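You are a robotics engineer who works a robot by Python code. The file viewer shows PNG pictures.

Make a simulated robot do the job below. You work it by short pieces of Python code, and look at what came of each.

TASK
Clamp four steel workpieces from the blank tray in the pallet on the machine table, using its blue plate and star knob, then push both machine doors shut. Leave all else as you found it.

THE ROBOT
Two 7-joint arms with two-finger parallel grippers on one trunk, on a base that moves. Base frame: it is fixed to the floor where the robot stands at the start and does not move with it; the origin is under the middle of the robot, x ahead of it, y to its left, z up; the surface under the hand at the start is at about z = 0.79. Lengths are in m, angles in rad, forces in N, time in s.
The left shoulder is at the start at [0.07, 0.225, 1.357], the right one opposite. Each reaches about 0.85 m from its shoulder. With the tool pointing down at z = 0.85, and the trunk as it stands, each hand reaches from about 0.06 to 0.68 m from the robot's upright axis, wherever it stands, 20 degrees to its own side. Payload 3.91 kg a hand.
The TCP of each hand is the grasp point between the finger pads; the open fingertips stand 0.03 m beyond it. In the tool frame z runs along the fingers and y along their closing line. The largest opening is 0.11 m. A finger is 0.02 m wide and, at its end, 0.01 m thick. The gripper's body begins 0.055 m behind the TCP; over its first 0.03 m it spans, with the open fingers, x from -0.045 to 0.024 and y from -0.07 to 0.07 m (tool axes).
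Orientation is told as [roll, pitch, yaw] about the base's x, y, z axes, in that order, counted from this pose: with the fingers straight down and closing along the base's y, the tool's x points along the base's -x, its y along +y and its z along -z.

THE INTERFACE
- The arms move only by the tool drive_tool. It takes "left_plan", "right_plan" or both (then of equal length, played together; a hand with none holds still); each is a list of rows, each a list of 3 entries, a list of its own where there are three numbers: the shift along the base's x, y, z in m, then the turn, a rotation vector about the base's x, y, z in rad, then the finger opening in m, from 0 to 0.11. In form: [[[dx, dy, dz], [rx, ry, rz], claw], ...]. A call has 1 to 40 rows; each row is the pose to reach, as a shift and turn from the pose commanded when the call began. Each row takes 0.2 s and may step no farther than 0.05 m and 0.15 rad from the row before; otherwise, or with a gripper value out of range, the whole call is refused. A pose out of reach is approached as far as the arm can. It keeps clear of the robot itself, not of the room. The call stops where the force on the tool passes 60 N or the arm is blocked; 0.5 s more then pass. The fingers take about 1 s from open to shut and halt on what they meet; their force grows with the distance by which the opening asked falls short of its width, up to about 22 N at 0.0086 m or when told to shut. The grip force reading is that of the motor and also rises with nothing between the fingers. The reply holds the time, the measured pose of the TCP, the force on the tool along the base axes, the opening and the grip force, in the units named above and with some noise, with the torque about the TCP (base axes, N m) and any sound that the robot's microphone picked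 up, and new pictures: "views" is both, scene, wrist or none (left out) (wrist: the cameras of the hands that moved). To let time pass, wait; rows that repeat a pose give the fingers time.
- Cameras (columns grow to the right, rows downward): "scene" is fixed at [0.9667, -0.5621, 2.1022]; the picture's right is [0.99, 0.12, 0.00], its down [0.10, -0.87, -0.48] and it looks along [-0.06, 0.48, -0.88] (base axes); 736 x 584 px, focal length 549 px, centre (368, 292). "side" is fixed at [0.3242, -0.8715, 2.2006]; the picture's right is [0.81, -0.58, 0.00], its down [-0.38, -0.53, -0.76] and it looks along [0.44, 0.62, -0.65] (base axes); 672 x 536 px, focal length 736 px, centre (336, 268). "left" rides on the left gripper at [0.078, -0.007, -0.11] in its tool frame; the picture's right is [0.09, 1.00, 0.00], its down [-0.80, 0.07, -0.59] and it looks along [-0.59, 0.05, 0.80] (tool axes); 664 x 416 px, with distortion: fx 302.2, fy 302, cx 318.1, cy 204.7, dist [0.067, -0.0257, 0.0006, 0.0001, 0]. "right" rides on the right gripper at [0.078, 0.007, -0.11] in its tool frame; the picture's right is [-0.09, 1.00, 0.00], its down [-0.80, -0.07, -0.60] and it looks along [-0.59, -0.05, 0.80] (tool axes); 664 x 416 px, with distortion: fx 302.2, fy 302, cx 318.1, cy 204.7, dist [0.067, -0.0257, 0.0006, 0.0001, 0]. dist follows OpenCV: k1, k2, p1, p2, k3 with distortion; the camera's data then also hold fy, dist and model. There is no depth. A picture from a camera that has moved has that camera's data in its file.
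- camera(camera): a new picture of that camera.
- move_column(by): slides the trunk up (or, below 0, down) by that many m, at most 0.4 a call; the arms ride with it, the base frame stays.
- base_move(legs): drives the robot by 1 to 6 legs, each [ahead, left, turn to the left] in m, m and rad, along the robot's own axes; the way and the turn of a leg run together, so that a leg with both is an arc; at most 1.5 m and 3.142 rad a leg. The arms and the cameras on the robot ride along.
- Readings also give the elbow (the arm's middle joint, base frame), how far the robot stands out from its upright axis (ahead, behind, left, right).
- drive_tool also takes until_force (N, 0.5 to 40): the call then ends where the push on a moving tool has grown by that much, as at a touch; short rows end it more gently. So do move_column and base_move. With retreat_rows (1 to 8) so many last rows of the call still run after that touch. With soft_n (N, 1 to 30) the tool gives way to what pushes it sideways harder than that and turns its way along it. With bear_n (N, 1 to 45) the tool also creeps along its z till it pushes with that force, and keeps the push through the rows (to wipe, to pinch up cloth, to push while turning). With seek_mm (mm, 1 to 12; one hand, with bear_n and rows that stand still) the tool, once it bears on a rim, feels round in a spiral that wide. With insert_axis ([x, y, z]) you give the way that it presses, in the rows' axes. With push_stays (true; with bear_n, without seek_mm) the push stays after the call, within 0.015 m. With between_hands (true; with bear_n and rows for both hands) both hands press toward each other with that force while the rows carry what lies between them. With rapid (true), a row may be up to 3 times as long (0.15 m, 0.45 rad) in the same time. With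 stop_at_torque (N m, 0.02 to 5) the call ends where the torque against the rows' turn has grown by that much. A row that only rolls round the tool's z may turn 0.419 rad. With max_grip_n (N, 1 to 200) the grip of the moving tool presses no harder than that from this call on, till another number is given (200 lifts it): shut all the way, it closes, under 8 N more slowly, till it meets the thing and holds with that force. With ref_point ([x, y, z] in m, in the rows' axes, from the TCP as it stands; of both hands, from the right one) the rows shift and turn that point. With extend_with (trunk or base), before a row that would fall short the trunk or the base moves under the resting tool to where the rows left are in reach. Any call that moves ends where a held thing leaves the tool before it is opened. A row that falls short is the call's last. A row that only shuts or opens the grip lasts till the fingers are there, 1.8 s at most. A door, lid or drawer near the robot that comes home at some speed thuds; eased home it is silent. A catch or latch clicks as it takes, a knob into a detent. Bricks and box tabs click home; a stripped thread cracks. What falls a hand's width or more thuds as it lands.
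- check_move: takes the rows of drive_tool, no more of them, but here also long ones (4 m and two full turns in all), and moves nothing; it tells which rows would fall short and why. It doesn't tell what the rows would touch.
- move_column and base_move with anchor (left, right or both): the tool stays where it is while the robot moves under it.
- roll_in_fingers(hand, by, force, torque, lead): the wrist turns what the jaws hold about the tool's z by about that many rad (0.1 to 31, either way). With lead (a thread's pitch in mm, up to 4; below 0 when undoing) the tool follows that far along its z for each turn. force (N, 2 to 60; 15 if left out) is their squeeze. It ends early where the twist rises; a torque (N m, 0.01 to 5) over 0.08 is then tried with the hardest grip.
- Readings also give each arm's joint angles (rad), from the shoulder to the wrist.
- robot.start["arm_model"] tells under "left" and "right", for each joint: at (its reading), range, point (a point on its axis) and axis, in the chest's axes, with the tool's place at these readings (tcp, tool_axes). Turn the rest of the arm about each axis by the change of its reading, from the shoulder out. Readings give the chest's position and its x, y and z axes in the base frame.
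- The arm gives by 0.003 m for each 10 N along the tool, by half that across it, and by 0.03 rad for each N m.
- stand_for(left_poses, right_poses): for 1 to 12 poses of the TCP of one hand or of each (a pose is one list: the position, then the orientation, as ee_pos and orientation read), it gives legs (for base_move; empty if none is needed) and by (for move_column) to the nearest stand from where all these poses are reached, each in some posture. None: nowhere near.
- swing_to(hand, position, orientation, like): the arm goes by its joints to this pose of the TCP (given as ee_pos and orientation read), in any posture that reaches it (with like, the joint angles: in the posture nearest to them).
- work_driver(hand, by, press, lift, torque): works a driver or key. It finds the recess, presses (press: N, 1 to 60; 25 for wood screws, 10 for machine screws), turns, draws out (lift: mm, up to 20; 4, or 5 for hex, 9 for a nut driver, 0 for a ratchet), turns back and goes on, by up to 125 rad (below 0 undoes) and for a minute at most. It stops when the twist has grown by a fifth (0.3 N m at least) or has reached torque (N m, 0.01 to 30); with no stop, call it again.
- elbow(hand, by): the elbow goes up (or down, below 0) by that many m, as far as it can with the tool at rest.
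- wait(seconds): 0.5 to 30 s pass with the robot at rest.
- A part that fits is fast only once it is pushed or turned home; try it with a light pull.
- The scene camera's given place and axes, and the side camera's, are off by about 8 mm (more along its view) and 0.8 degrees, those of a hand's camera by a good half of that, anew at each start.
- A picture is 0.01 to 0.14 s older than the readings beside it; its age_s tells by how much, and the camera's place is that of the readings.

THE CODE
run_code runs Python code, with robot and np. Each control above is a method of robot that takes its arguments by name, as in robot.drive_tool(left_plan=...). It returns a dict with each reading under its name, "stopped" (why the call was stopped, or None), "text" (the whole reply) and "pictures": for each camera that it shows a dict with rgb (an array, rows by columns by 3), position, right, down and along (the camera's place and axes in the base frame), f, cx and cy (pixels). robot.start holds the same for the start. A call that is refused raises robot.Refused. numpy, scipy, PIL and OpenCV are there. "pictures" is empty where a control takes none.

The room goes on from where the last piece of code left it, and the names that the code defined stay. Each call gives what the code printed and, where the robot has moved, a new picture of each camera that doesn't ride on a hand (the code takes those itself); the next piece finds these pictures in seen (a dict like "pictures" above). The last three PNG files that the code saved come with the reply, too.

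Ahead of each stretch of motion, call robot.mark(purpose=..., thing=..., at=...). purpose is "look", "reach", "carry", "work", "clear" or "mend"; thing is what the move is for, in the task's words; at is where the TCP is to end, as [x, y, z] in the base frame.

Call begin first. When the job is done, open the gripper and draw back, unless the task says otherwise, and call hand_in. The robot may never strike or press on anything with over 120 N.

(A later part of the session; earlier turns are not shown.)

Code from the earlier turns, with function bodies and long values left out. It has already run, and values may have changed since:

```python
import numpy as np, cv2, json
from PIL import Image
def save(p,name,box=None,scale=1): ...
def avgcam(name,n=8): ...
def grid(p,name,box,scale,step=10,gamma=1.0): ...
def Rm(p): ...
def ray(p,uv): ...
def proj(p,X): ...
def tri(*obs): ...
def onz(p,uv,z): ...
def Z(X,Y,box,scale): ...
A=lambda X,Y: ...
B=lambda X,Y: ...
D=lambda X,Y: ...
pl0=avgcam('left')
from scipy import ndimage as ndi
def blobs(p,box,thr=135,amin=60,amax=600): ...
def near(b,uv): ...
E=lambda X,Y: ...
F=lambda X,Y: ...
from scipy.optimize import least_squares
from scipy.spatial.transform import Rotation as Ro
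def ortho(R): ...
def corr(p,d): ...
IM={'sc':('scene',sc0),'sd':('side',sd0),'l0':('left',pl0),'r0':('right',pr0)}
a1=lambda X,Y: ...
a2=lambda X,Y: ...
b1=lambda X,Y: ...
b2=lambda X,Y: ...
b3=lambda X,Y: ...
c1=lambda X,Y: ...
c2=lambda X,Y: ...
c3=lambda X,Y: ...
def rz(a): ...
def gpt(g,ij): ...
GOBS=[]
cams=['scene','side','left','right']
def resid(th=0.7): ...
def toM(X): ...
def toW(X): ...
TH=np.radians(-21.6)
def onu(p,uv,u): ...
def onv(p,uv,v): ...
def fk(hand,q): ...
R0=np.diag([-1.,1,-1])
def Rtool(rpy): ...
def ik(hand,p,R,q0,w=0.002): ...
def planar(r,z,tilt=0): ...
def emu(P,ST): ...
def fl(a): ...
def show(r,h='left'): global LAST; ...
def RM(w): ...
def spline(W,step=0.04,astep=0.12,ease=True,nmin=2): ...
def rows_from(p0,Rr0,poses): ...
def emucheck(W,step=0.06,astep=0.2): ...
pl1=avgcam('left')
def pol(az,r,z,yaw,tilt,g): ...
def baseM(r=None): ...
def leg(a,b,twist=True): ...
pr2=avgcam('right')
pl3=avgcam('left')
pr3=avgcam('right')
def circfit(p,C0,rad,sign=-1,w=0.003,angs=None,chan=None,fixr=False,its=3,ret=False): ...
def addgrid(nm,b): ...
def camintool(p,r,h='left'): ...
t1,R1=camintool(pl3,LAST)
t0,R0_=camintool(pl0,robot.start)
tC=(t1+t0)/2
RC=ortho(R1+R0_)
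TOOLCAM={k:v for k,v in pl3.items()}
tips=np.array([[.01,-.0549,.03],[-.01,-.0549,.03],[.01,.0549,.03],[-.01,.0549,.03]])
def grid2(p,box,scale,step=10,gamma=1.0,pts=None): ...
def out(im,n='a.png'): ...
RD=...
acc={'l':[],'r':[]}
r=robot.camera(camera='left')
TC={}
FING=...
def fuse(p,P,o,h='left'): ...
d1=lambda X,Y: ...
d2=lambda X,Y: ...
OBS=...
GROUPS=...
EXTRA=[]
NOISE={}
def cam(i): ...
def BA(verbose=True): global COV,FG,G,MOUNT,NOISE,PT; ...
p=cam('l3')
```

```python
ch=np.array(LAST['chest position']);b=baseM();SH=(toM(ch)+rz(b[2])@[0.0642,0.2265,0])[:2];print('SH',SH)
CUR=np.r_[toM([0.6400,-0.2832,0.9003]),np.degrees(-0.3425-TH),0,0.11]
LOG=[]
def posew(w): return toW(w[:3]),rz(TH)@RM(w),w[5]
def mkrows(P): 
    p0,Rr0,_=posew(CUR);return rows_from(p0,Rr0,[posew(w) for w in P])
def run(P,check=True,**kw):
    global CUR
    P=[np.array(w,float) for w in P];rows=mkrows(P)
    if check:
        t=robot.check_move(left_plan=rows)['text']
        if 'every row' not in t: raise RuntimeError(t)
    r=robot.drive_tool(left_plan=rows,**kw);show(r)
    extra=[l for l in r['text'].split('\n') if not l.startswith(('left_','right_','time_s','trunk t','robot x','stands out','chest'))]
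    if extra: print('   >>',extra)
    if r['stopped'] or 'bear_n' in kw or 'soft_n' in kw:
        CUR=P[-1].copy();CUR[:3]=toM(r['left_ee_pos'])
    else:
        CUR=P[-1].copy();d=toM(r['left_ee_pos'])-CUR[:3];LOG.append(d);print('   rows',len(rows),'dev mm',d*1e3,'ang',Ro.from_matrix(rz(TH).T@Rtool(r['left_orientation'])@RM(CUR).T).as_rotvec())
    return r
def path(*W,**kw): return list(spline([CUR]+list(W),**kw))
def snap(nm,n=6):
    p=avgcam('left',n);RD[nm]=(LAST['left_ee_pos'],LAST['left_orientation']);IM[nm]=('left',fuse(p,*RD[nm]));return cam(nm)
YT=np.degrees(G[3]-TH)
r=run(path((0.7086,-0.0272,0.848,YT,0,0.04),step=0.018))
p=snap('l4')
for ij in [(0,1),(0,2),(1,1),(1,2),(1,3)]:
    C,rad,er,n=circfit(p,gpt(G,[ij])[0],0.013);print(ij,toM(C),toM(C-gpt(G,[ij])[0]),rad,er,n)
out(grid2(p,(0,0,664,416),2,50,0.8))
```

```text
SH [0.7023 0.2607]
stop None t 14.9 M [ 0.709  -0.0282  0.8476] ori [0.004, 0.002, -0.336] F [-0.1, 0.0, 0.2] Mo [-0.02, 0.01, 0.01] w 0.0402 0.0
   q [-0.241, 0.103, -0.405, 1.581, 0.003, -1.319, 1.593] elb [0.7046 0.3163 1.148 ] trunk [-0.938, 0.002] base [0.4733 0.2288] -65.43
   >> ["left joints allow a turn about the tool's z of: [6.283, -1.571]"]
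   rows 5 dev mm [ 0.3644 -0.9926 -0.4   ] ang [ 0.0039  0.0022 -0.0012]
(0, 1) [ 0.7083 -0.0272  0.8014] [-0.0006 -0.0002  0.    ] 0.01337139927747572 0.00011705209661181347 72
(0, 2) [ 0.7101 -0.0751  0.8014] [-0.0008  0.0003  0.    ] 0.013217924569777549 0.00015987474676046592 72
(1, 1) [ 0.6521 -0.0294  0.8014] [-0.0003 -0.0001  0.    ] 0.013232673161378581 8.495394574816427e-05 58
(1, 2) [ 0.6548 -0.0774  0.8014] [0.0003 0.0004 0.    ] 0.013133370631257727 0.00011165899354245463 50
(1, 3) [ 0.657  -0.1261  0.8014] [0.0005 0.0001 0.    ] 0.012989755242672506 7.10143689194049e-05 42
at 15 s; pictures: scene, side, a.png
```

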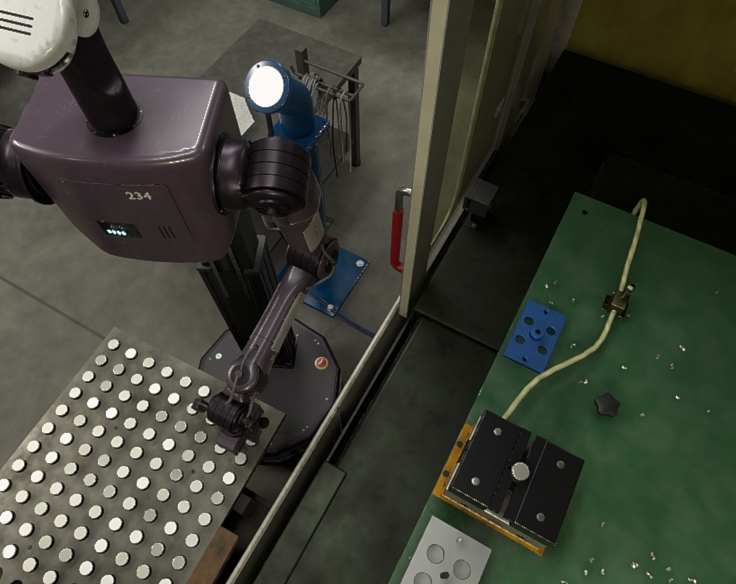

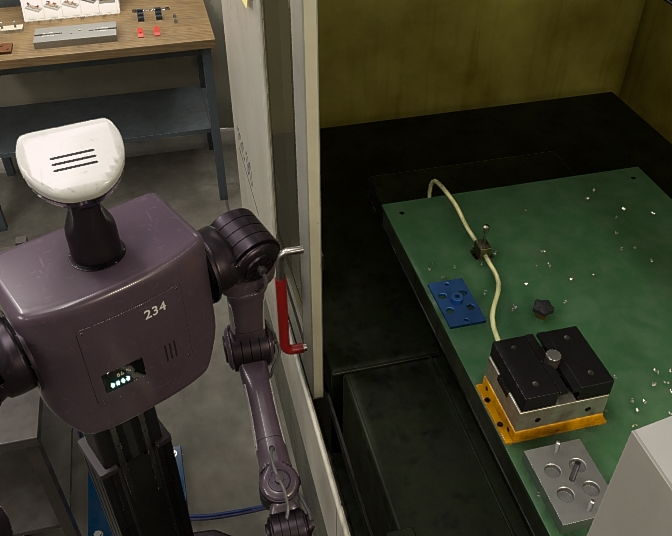

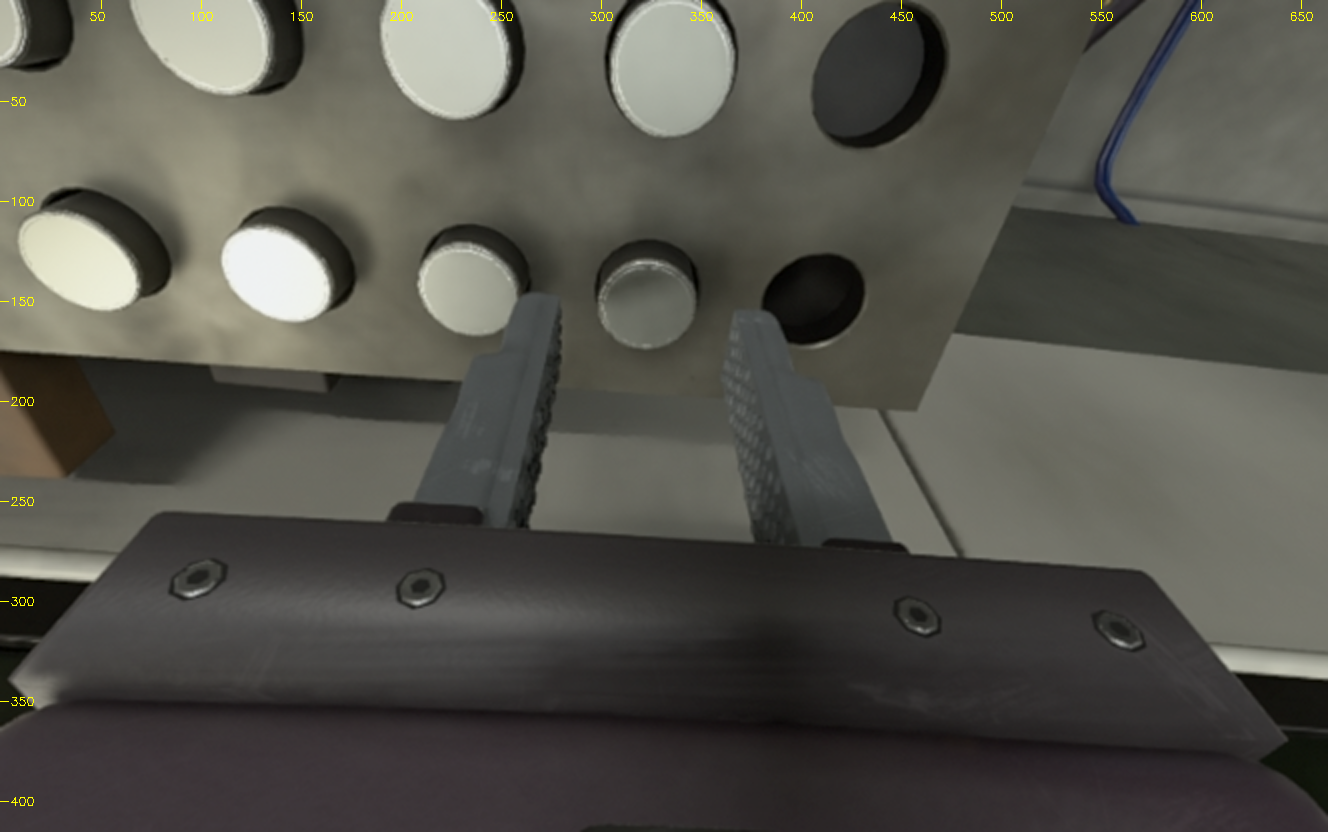

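```python
ZG=0.822
def hold(g=None,n=1):
    w=CUR.copy()
    if g is not None: w[5]=g
    return [w]*n
def withg(w,g): w=np.array(w,float).copy();w[5]=g;return w
P=path((0.7085,-0.0269,ZG,YT,0,0.04),step=0.02)
r=run(P+[withg(P[-1],0)])
p=snap('l5');a=grid2(p,(220,80,430,250),4,10,0.8)
print(circfit(p,gpt(G,[(0,1)])[0],0.013,angs=list(range(-50,51,5))+list(range(130,231,5))))
out(a)
```

```text
stop None t 16.6 M [ 0.7093 -0.029   0.8215] ori [0.002, 0.002, -0.336] F [-0.9, -0.4, -0.8] Mo [-0.03, 0.02, -0.02] w 0.0259 22.4
   q [-0.215, 0.089, -0.407, 1.478, 0.01, -1.244, 1.587] elb [0.7044 0.3082 1.1435] trunk [-0.938, 0.002] base [0.4733 0.2288] -65.43
   >> ["left joints allow a turn about the tool's z of: [6.283, -1.222]"]
   rows 4 dev mm [ 0.7957 -2.1294 -0.5   ] ang [ 0.0019  0.0021 -0.0012]
(array([ 0.6484, -0.2872,  0.8014]), np.float64(0.013486845343784257), 8.049146002982871e-05, 42)
at 17 s; pictures: scene, side, a.png
```

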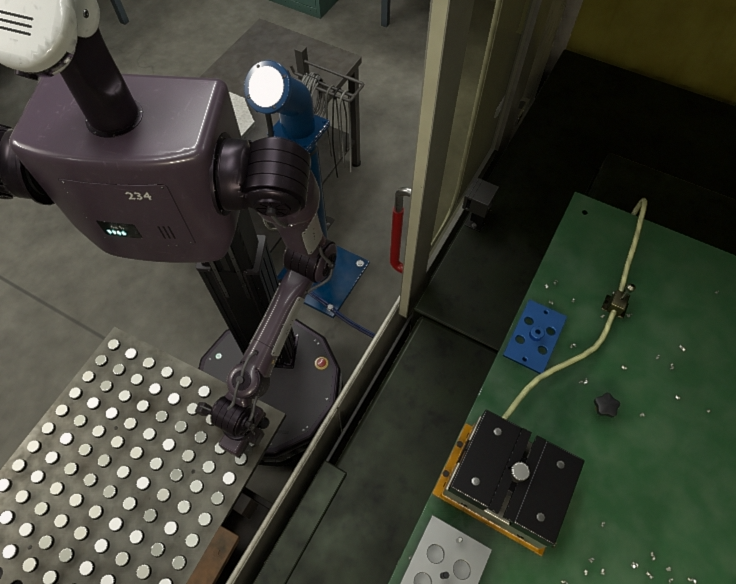

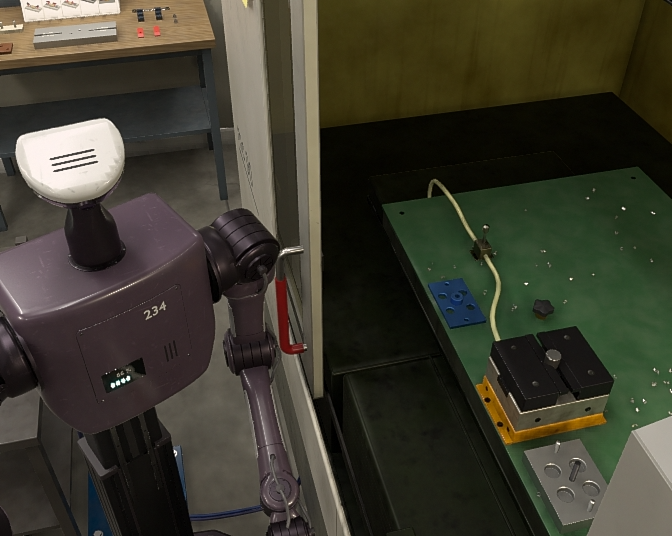

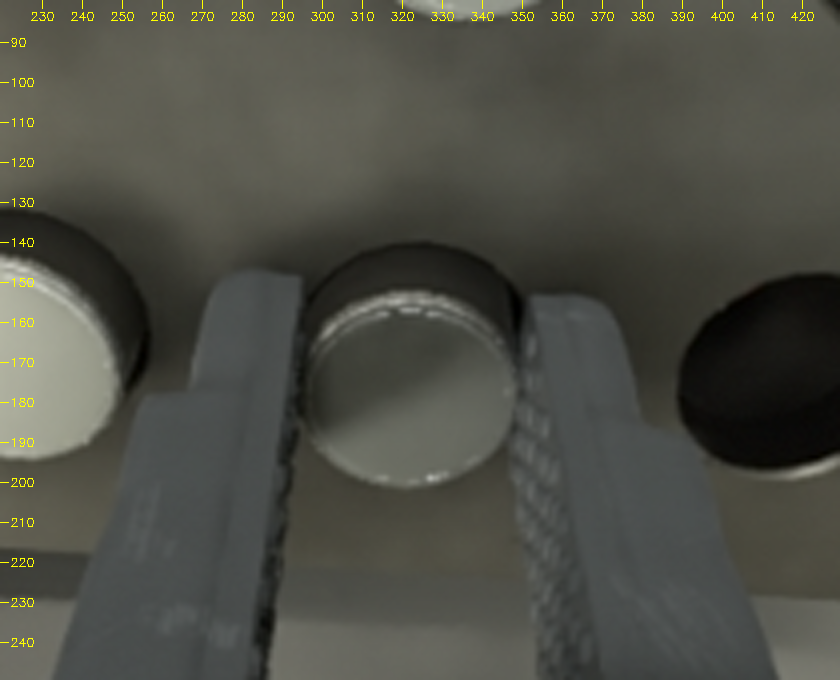

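```python
PK={'A':np.array([1.221,-0.067]),'B':np.array([1.221,-0.116]),'C':np.array([1.173,-0.067]),'D':np.array([1.173,-0.116])}
robot.mark(purpose='carry',thing='first steel workpiece to the pallet',at=fl(toW([*PK['A'],1.139])))
u,v=CUR[:2]
P=path((u,v,0.845,YT,0,0),(u+0.002,v,0.87,YT+1,0,0),(0.85,-0.05,1.04,35,6,0),(1.08,-0.075,1.205,78,16,0),(1.221,-0.069,1.222,90,0,0),step=0.045,astep=0.13)
print(len(P));r=run(P)
p=snap('l6');sd6=avgcam('side')
out(grid2(p,(0,0,664,416),2,50,0.8));out(grid2(sd6,(500,340,672,536),5,10,0.8),'b.png')
```

```text
18
stop None t 21.4 M [ 1.2205 -0.0696  1.2206] ori [0.004, 0.001, 1.194] F [0.0, 0.6, -0.8] Mo [0.02, 0.01, 0.02] w 0.0259 22.2
   q [0.93, 0.497, 0.239, 0.927, 0.25, -1.951, 1.939] elb [0.9324 0.1181 1.3003] trunk [-0.938, 0.002] base [0.4733 0.2288] -65.43
   >> ["left joints allow a turn about the tool's z of: [1.92, -1.92]"]
   rows 18 dev mm [-0.4759 -0.5814 -1.4   ] ang [-0.001   0.004   0.0002]
at 21 s; pictures: scene, side, a.png, b.png
```

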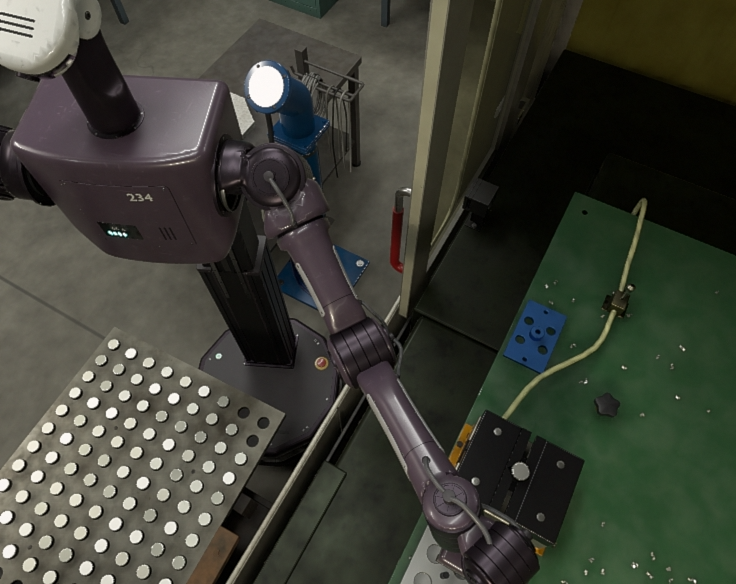

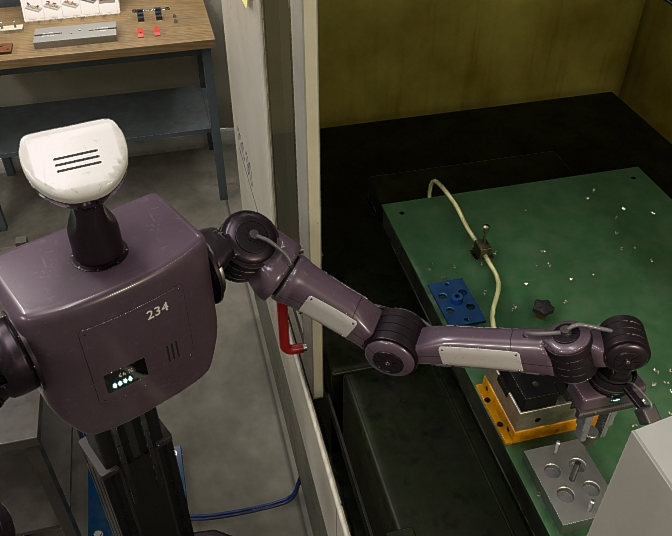

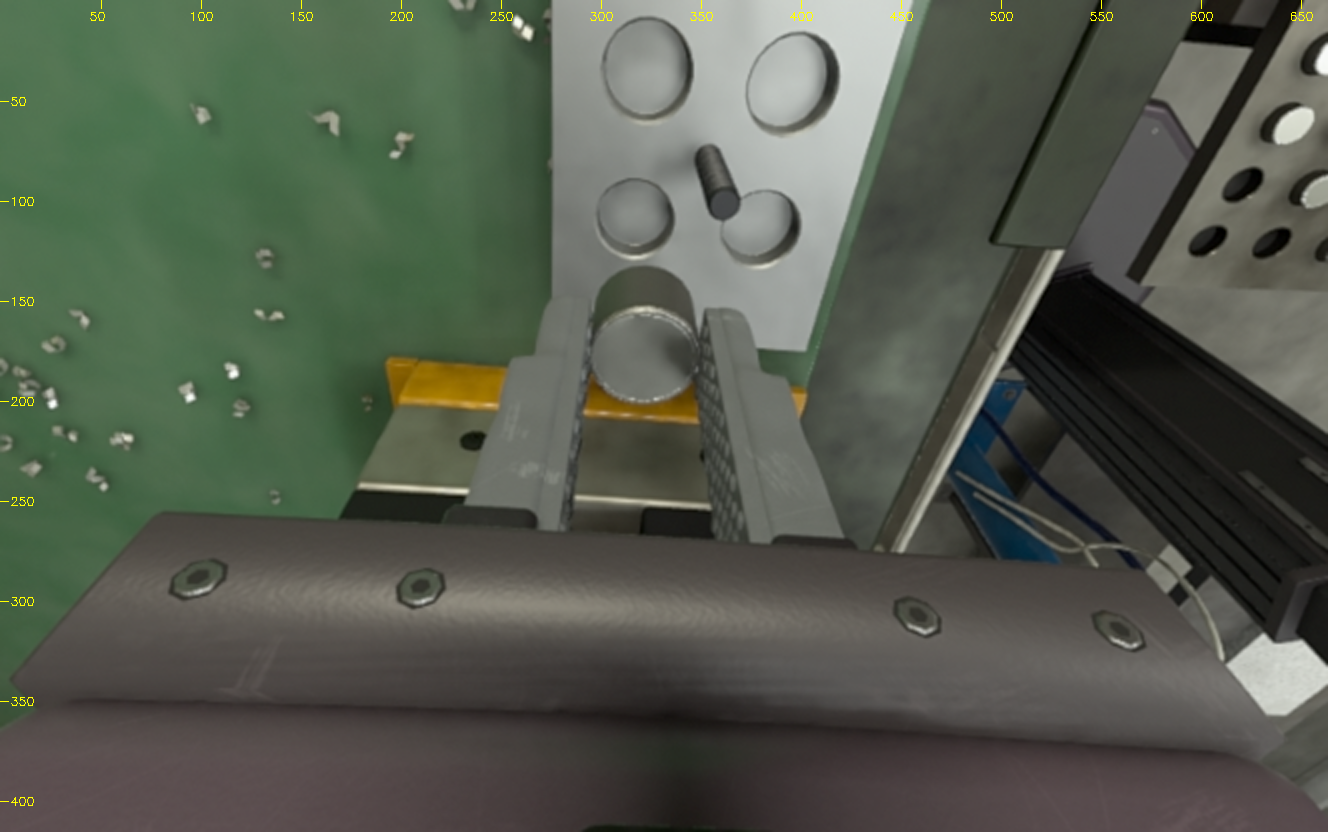

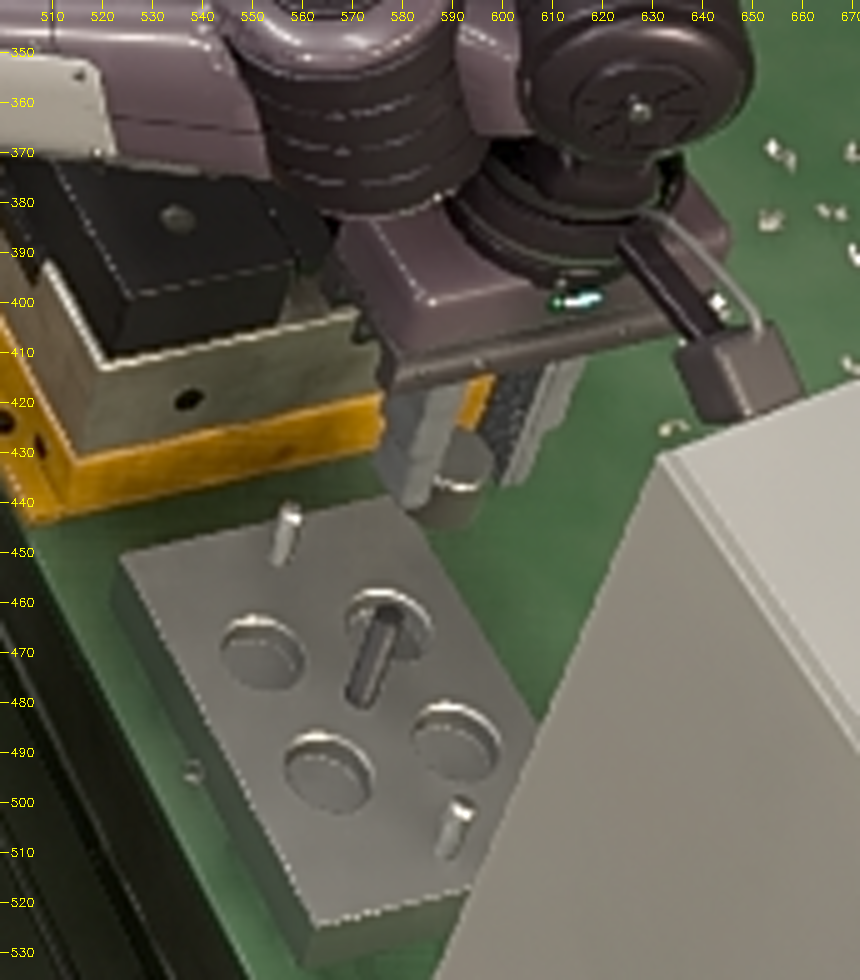

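```python
def toolcam():
    q=corr(TC['left'],MOUNT['left']);F_=rz(TH)@R0   # pseudo world: tool upright with yaw 0 in the machine frame, TCP at the origin
    q=dict(q);q['position']=F_@q['position'];q['right'],q['down'],q['along']=(F_@Rm(q)).T;return q
def held(p):
    q=toolcam();q['rgbf']=p['rgbf'];q['rgb']=p['rgb'];return q
def circ(C,rad,n=48): a=np.linspace(0,2*np.pi,n,endpoint=False);return np.array(C)+rad*np.c_[np.cos(a),np.sin(a),0*a]
zp=PT['pk1'][2];pts=[]
for k,uv in(('A',(317,108)),('B',(323,34)),('C',(380,113)),('D',(396,41))):
    C,rad,er,n,E_=circfit(p,onz(p,uv,zp),0.0148,sign=1,w=0.002,ret=True);print(k,toM(C),rad,er,n);pts+=list(proj(p,circ(C,rad)))
q=held(p)
C,rad,er,n=circfit(q,[0,0,-0.0205],0.013,sign=0,w=0.0015,angs=list(range(-60,61,5))+list(range(120,241,5)));print('top',toM(C),rad,er);pts+=list(proj(q,circ(C,rad)))
for zb in(-0.038,-0.040,-0.042,-0.044):
    C,rad,er,n=circfit(q,[0,0,zb],0.013,sign=1,w=0.003,angs=list(range(120,241,5)),fixr=True);print('bot',toM(C),rad,er)
out(np.hstack([grid2(p,(280,0,430,210),6,10,1,pts),grid2(p,(280,0,430,210),6,10,1)]))
```

```text
A [ 1.2225 -0.0695  1.103 ] 0.014299356691516468 0.00011842279416447374 72
B [ 1.2225 -0.1165  1.103 ] 0.014390599626215299 0.00011722521220636044 72
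C [ 1.1756 -0.0693  1.103 ] 0.014361642166918117 0.00014347649662231794 71
D [ 1.1754 -0.1158  1.103 ] 0.014887212153449193 7.903674153944985e-05 72
top [ 0.0001 -0.0002 -0.0205] 0.013512270717493072 9.961018795967991e-05
bot [-0.0028 -0.0004 -0.038 ] 0.013 3.099735020352379e-05
bot [-0.002  -0.0003 -0.04  ] 0.013 2.688535100872115e-05
bot [-0.0012 -0.0002 -0.042 ] 0.013 5.01162115906454e-05
bot [-0.0004 -0.0001 -0.044 ] 0.013 6.49581972746692e-05
at 21 s; pictures: a.png
```

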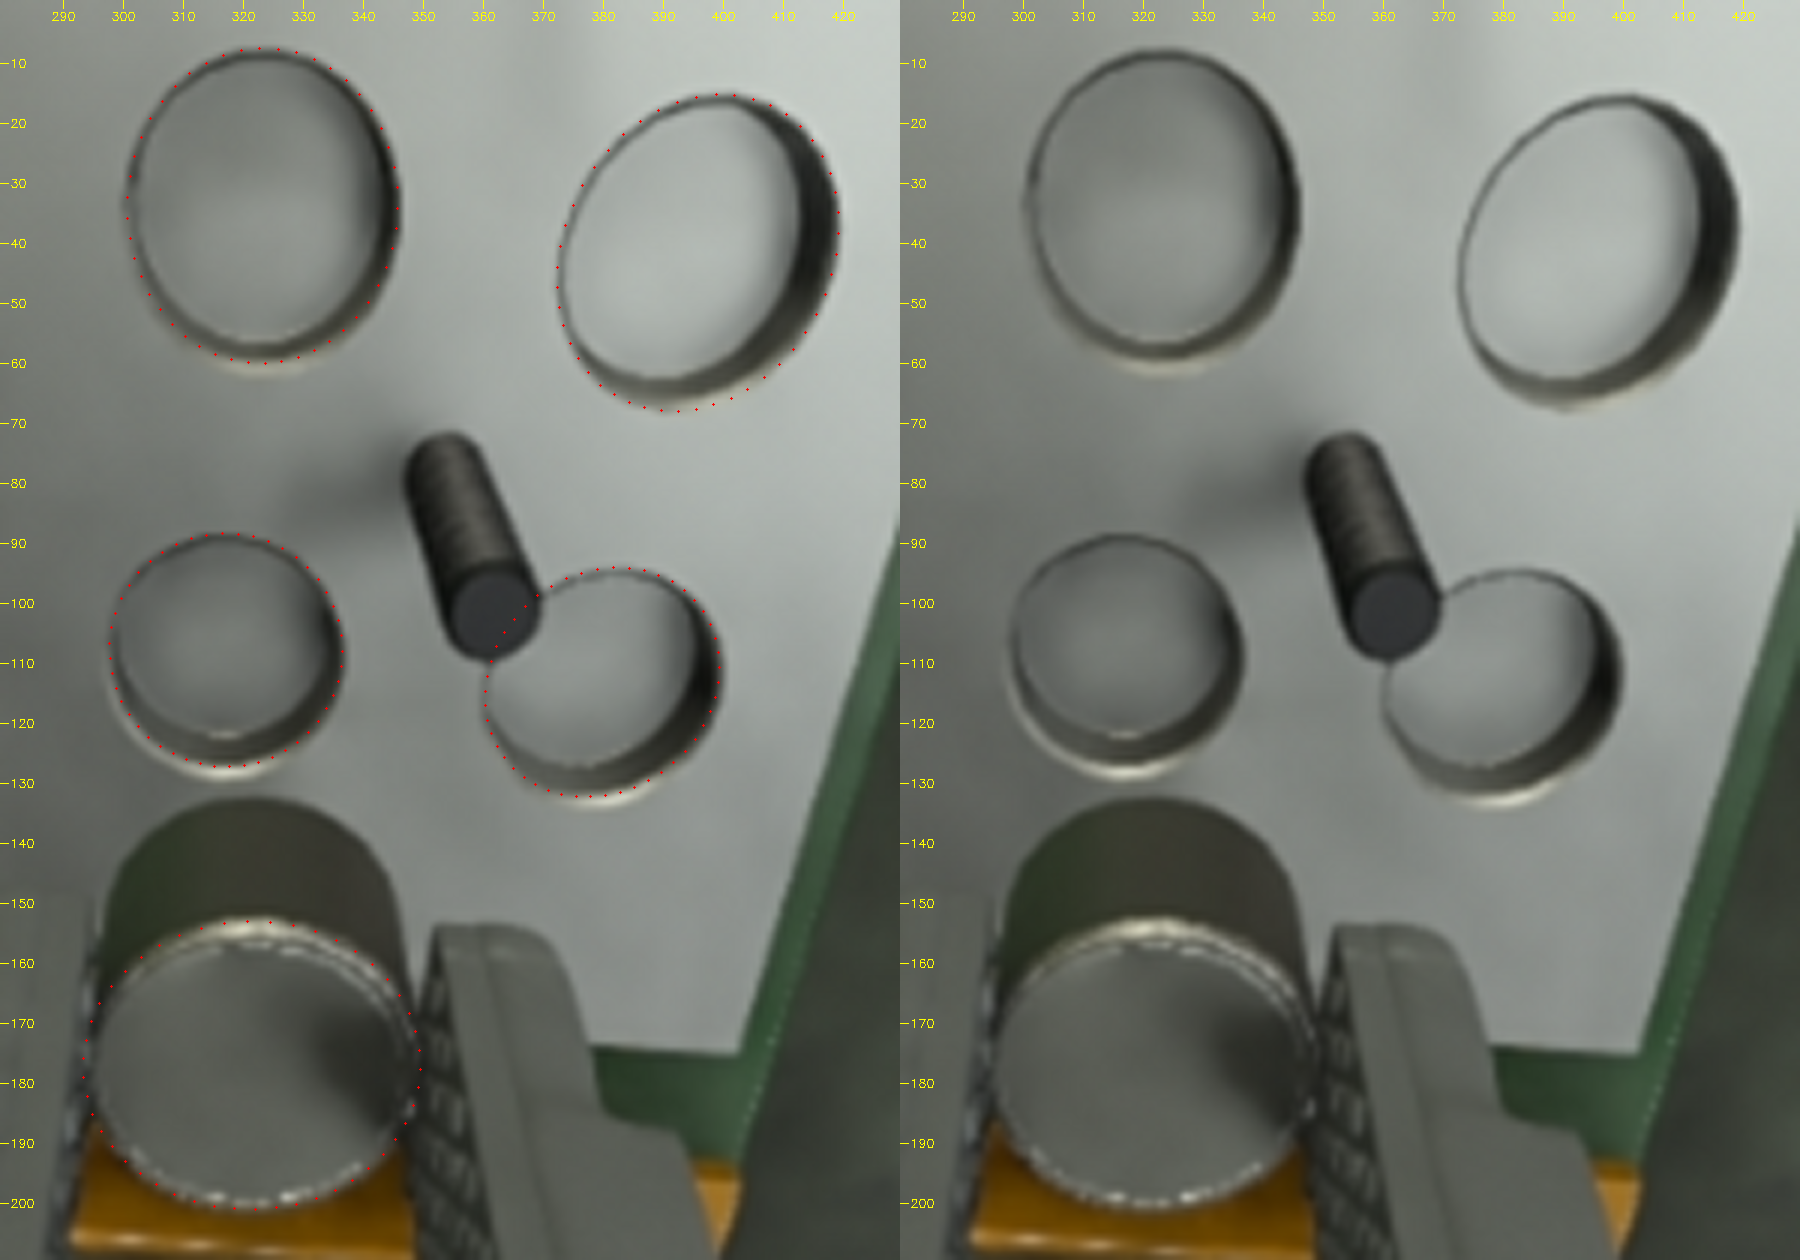

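```python
def edgepts(p,C,rad,angs,sign,w,g=None):
    g=p['rgbf'].mean(2) if g is None else g;E_=[]
    for a in np.radians(np.array(list(angs))):
        d=toW([np.cos(a),np.sin(a),0]);t=np.linspace(rad-w,rad+w,61);uv=proj(p,C+t[:,None]*d)
        if uv.min()<1 or uv[:,0].max()>g.shape[1]-2 or uv[:,1].max()>g.shape[0]-2: continue
        v=ndi.map_coordinates(g,[uv[:,1],uv[:,0]],order=3,prefilter=False);dv=np.gradient(ndi.gaussian_filter1d(v,1.5));dv=np.abs(dv) if sign==0 else sign*dv;k=np.argmax(dv)
        if 1<k<59: E_.append(C+t[k]*d)
    return E_
def multifit(p,C0,rad,secs,w=0.0015,fixr=False,g=None):
    C=np.array(C0,float)
    for it in range(3):
        E_=np.array(sum([edgepts(p,C,rad,a,s,w,g) for a,s in secs],[]))
        s=least_squares(lambda x:np.linalg.norm(E_[:,:2]-x[:2],axis=1)-(rad if fixr else x[2]),[C[0],C[1],rad],loss='cauchy',f_scale=0.0002,x_scale=0.001)
        C[:2]=s.x[:2];rad=rad if fixr else s.x[2];w=max(0.6*w,0.001)
    return C,rad,float(np.median(np.abs(s.fun))),len(E_)
for k,nm,uv,secs in(('A','pk2',(317,109),[(range(150,350,5),1),(range(40,110,3),-1)]),('C','pk1',(380,114),[(range(150,290,5),1),(range(80,120,2),-1)]),('D','pk3',(396,41),[(range(110,420,5),1)]),('B','pk4',(323,35),[(range(130,390,5),1)])):
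    C,rad,er,n=multifit(p,onz(p,uv,zp),0.0148,secs);print(k,toM(C),rad,er,n);OBS.append((nm,'l6',proj(p,C)[0]))
OBS+=[('pk4','sd',B(650,467)),('studtop','l6',Z(497,613,(280,0),6)),('pal_c1','l6',Z(739,1054,(280,0),6))]
for k,uv in(('th1',(603,120)),('th2',(621,92))):
    C,rad,er,n=circfit(p,onz(p,uv,PT[k][2]),0.0145,sign=1,w=0.005);print(k,toM(C-PT[k]),rad,er);OBS.append((k,'l6',proj(p,C)[0]))
for i in('l4','l5'):
    pp=cam(i)
    for k in('th1','th2'):
        try:
            C,rad,er,n=circfit(pp,PT[k],0.0147,sign=1,w=0.002);print(i,k,toM(C-PT[k]),rad,er,n);OBS.append((k,i,proj(pp,C)[0]))
        except Exception as ex: print(ex)
GROUPS[1].append('pk4')
BA();resid()
for k in('pk1','pk2','pk3','pk4','studtop','pin1top','boss','th1'): print(k,toM(PT[k]))
print(NOISE['l6'])
```

```text
A [ 1.2228 -0.0686  1.103 ] 0.015045901820943326 9.801268105358134e-05 64
C [ 1.1758 -0.0684  1.103 ] 0.015170363290700196 6.804094244924983e-05 48
D [ 1.1754 -0.1158  1.103 ] 0.01490221550776085 6.281843360306238e-05 62
B [ 1.2225 -0.116   1.103 ] 0.014821715461742716 6.41547167670297e-05 52
th1 [-0.0026 -0.      0.    ] 0.014510314967980642 0.00012112318813938504
th2 [ 0.0561 -0.0462  0.    ] 0.014631416359660487 0.00010396879665078122
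l4 th1 [-0.      0.0001  0.    ] 0.014730519215561904 8.125089693479352e-05 72
l4 th2 [-0.0001  0.0001  0.    ] 0.014985835364807888 8.108755694749992e-05 62
l5 th1 [0.0002 0.     0.    ] 0.014761387492355723 4.391670876332122e-05 72
l5 th2 [-0.0002 -0.0001  0.    ] 0.015017435248420644 8.117700562969982e-05 69
rms 3.301406298297403 80.20328513039505
scene [-0.0031  0.0006 -0.0047 -0.0024 -0.0047 -0.0088] [0.0015 0.0013 0.0018 0.0009 0.0011 0.0011]
side [-0.0002 -0.0027 -0.0072 -0.0042  0.0039  0.0002] [0.0028 0.0025 0.0026 0.0014 0.0016 0.0014]
left [-0.0006 -0.0031  0.0052 -0.0038 -0.0025  0.003 ] [0.0003 0.0006 0.0013 0.0013 0.0013 0.0011]
right [-0.0012 -0.0011  0.0026 -0.0066  0.011   0.0006] [0.0002 0.0006 0.0014 0.0011 0.0012 0.001 ]
G [ 0.6654 -0.2402  0.8004 -0.3348  0.0565  0.0485] -19.182465586499916 [0.0005 0.0003 0.0014 0.0011 0.0001 0.0001]
FG [0.0098 0.056  0.0296]
th1 l6 [-1.7526 -0.8641]
th2 l6 [11.2117 28.0711]
sc [0.1849 0.1501] 0.8102154843533391
r0 [0.2276 0.2514] 0.7683753400937405
l0 [0.2387 0.2723] 0.3718300604195832
r1 [0.1562 0.1784] 0.34907306661897053
r2 [0.1518 0.1685] 0.4110245796722509
r3 [0.1183 0.1502] 0.4501581868654476
l3 [0.5343 0.6807] 0.9611615960414355
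pk1 [ 1.1745 -0.0668  1.0999]
pk2 [ 1.2223 -0.0671  1.1001]
pk3 [ 1.1742 -0.1148  1.0999]
pk4 [ 1.222  -0.115   1.0999]
studtop [ 1.1978 -0.0911  1.1496]
pin1top [ 1.1978 -0.031   1.1266]
boss [1.1794 0.4    1.0951]
th1 [0.7069 0.0216 0.7897]
[ 0.0001  0.0002 -0.0001 -0.0006  0.0007  0.0009]
at 21 s; pictures: none, as the robot has not moved
```

```python
OBS=[o for o in OBS if not(o[0]=='th2' and o[1]=='l6')]
r=run(path((1.2226,-0.0667,1.154,90,0,0),step=0.03))
p=snap('l7');zp=PT['pk1'][2]
NM={'A':'pk2','B':'pk4','C':'pk1','D':'pk3'}
pts=[]
for k,secs in(('C',[(range(150,290,5),1),(range(80,120,2),-1)]),('D',[(range(130,390,5),1)]),('B',[(range(150,380,5),1)])):
    C,rad,er,n=multifit(p,PT[NM[k]],0.015,secs);print(k,toM(C),rad,er,n);pts+=list(proj(p,circ(C,rad)))
print('tcp from cam',toM(IM['l7'][1]['position']-Rtool(LAST['left_orientation'])@TC['left']['position']))
out(grid2(p,(220,0,520,250),5,10,1,pts))
```

```text
stop None t 23.0 M [ 1.2241 -0.0677  1.1539] ori [0.004, 0.001, 1.194] F [-0.1, 0.2, -0.9] Mo [0.0, 0.0, 0.0] w 0.0259 22.2
   q [0.857, 0.461, 0.295, 0.859, 0.272, -1.808, 1.908] elb [0.9189 0.1221 1.2833] trunk [-0.938, 0.002] base [0.4733 0.2288] -65.43
   >> ["left joints allow a turn about the tool's z of: [2.094, -1.92]"]
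   rows 5 dev mm [ 1.496 -1.037 -0.1  ] ang [-0.001   0.004   0.0002]
C [ 1.1757 -0.0676  1.0999] 0.01514517094398885 6.333300510158978e-05 48
D [ 1.1754 -0.1153  1.0999] 0.015112626289747145 3.2254496537867036e-05 52
B [ 1.2231 -0.1156  1.0999] 0.015005123196115407 3.3596932042147774e-05 46
tcp from cam [ 1.2234 -0.0678  1.1533]
at 23 s; pictures: scene, side, a.png
```

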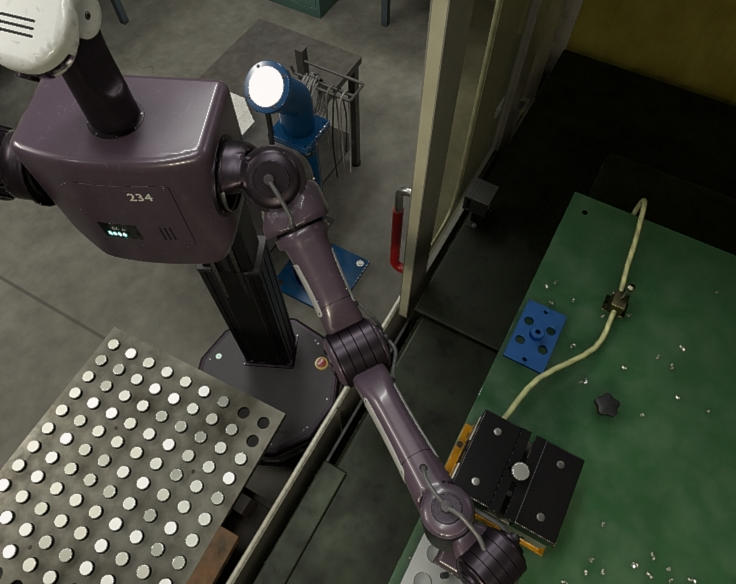

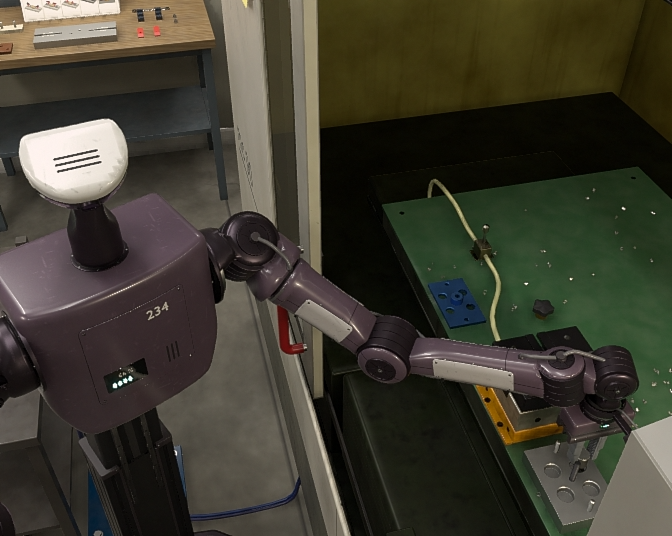

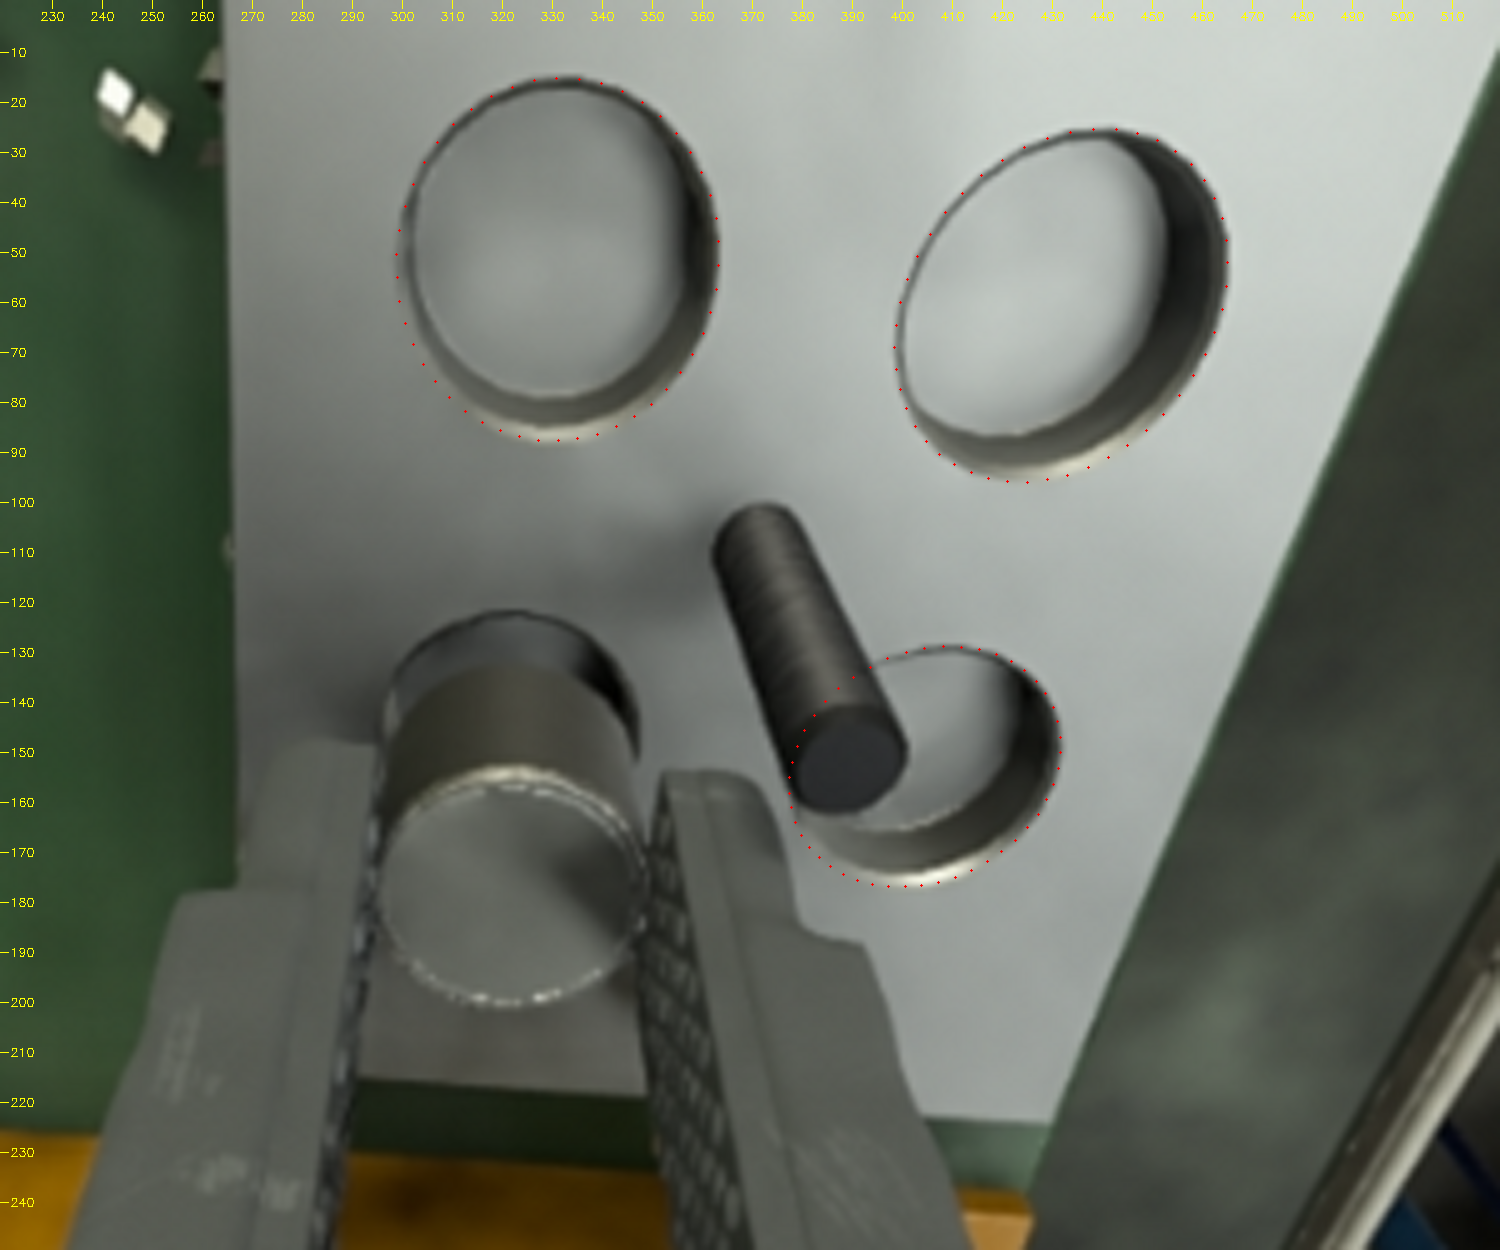

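```python
for k,secs in(('C',[(range(150,290,5),1),(range(80,120,2),-1)]),('D',[(range(130,390,5),1)]),('B',[(range(150,380,5),1)])):
    C,rad,er,n=multifit(p,PT[NM[k]],0.015,secs);OBS.append((NM[k],'l7',proj(p,C)[0]))
OBS.append(('studtop','l7',Z(846,766,(220,0),5)))
def down(z,du=0,dv=0,step=0.004):
    n=max(2,int(np.ceil(abs(CUR[2]-z)/step)));P=[]
    for i in range(1,n+1):
        w=CUR.copy();w[2]+=(z-CUR[2])*i/n;w[0]+=du;w[1]+=dv;P.append(w)
    return P
r=run(down(1.130),until_force=4)
p=snap('l8');out(grid2(p,(220,0,520,250),4,10,1))
```

```text
stop stopped in row 7 (left hand): the force on the tool changed by as much as was asked; the commanded pose now lies on the row's line, as far along as the tool got t 25.3 M [ 1.2217 -0.0689  1.1311] ori [0.004, 0.001, 1.194] F [-0.1, 0.7, 0.5] Mo [0.0, 0.02, 0.02] w 0.0259 22.1
   q [0.841, 0.447, 0.311, 0.827, 0.278, -1.758, 1.902] elb [0.9158 0.1245 1.2773] trunk [-0.938, 0.002] base [0.4733 0.2288] -65.43
   >> ["left joints allow a turn about the tool's z of: [2.269, -1.92]", "stopped in row 7 (left hand): the force on the tool changed by as much as was asked; the commanded pose now lies on the row's line, as far along as the tool got"]
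at 26 s; pictures: scene, side, a.png
```

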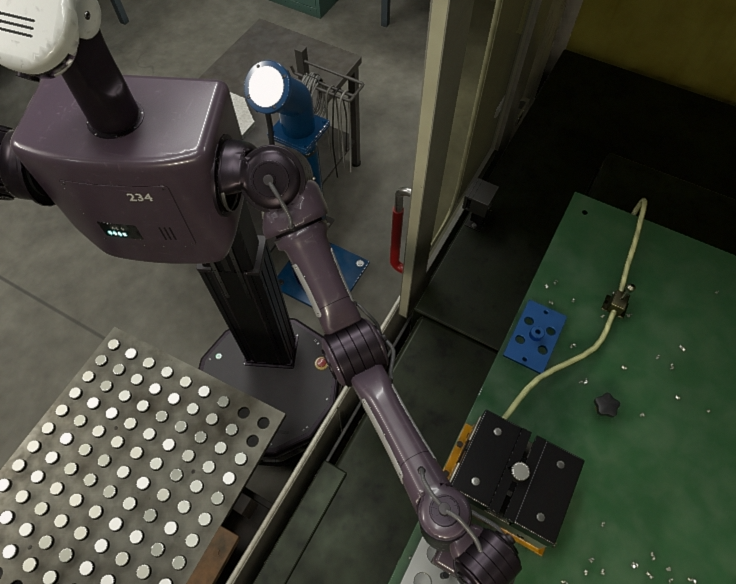

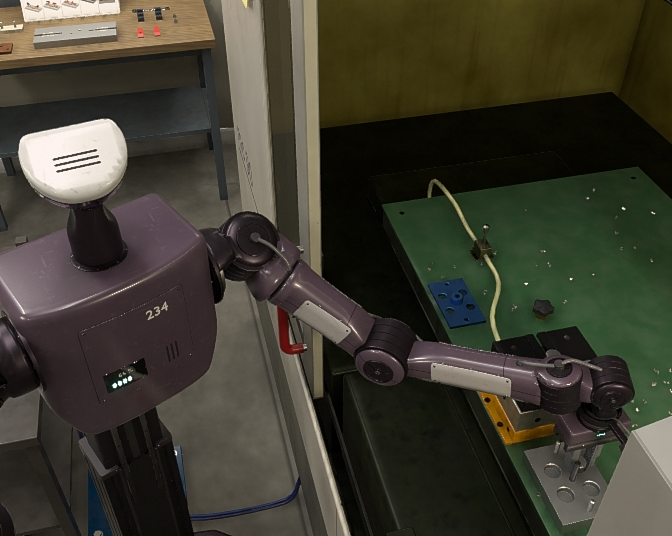

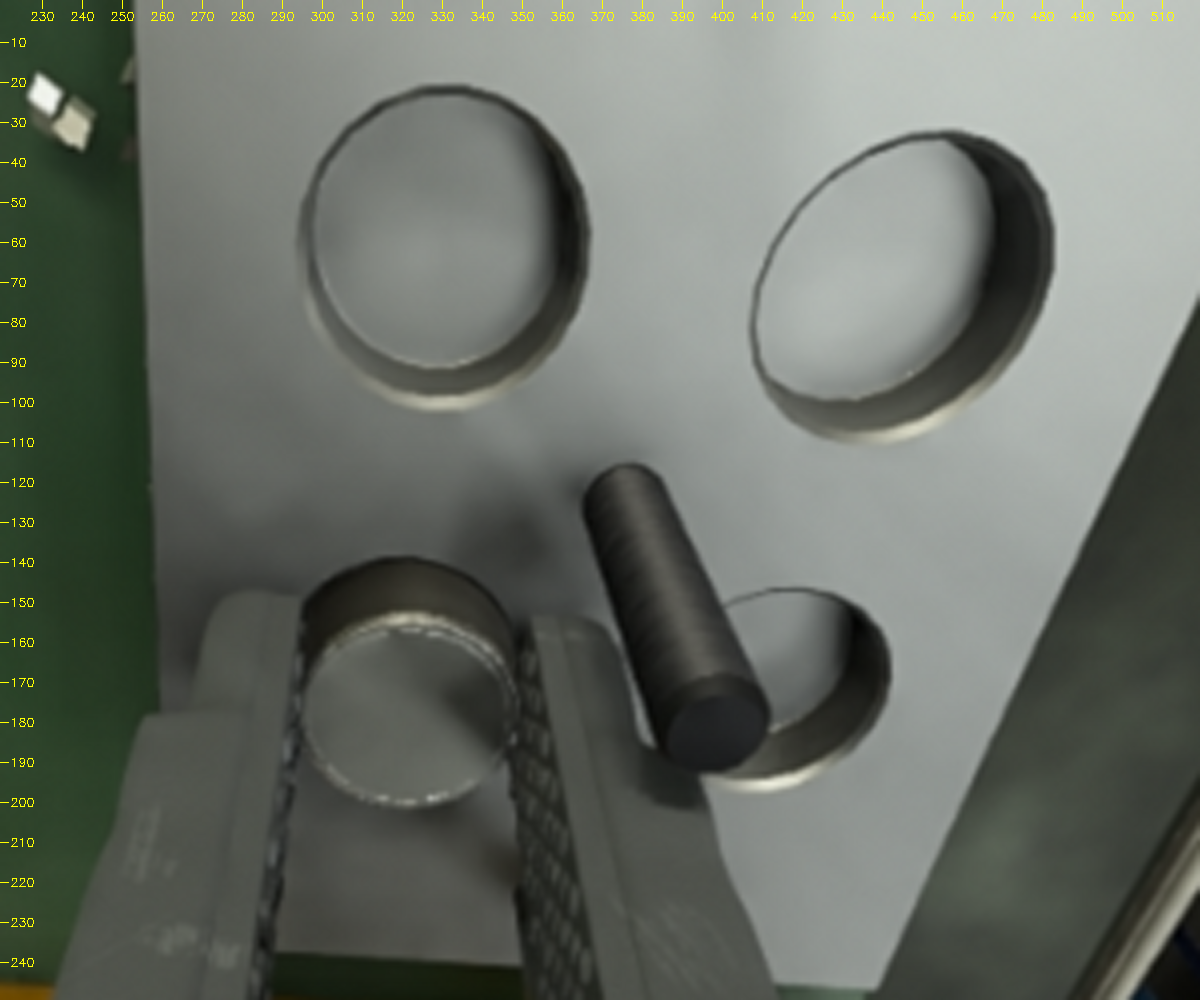

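```python
CUR[:2]=[1.2226,-0.0667];CUR[2]=1.1312
for k,secs in(('D',[(range(130,390,5),1)]),('B',[(range(150,380,5),1)])):
    C,rad,er,n=multifit(p,PT[NM[k]],0.015,secs);OBS.append((NM[k],'l8',proj(p,C)[0]));print(k,toM(C),rad)
OBS.append(('studtop','l8',Z(717,732,(220,0),4)))
BL={2:(0.7101,-0.0751),3:(0.7126,-0.1242),4:(0.7155,-0.1719)}
ORD={2:'second',3:'third',4:'fourth'}
def release(n,zup=1.19,tilt=0):
    u,v=CUR[:2]
    robot.mark(purpose='clear',thing='steel workpiece in the pallet',at=fl(toW([u,v,zup])))
    w=withg(CUR,0.04)
    return run([w]+list(spline([w,(u,v,zup,90,tilt,0.04)],step=0.04)))
def fetch(n,off=(-0.0006,0.0016)):
    u,v=CUR[:2];bu,bv=np.array(BL[n])+off
    robot.mark(purpose='reach',thing=ORD[n]+' steel workpiece in the blank tray',at=fl(toW([bu,bv,ZG])))
    P=path((1.08,v-0.005,1.195,78,16,0.04),(0.85,0.3*v+0.7*bv,1.03,35,6,0.04),(bu+0.002,bv,0.875,YT+1,0,0.04),(bu,bv,0.85,YT,0,0.04),(bu,bv,ZG,YT,0,0.04),step=0.045,astep=0.13)
    return run(P)
r=release(1)
p=snap('l9');out(grid2(p,(220,0,520,250),4,10,1))
```

```text
D [ 1.1751 -0.1165  1.0999] 0.015115700142044514
B [ 1.2228 -0.1167  1.0999] 0.015025380404288113
stop None t 28.1 M [ 1.2235 -0.0694  1.1904] ori [0.006, 0.0, 1.194] F [0.0, 0.3, -0.7] Mo [0.01, -0.01, 0.01] w 0.0398 0.1
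   q [0.904, 0.483, 0.251, 0.885, 0.288, -1.885, 1.902] elb [0.9266 0.1223 1.2933] trunk [-0.938, 0.002] base [0.4733 0.2288] -65.43
   >> ["left joints allow a turn about the tool's z of: [1.92, -1.92]"]
   rows 5 dev mm [ 0.8588 -2.6874  0.4   ] ang [-0.      0.006   0.0002]
at 28 s; pictures: scene, side, a.png
```

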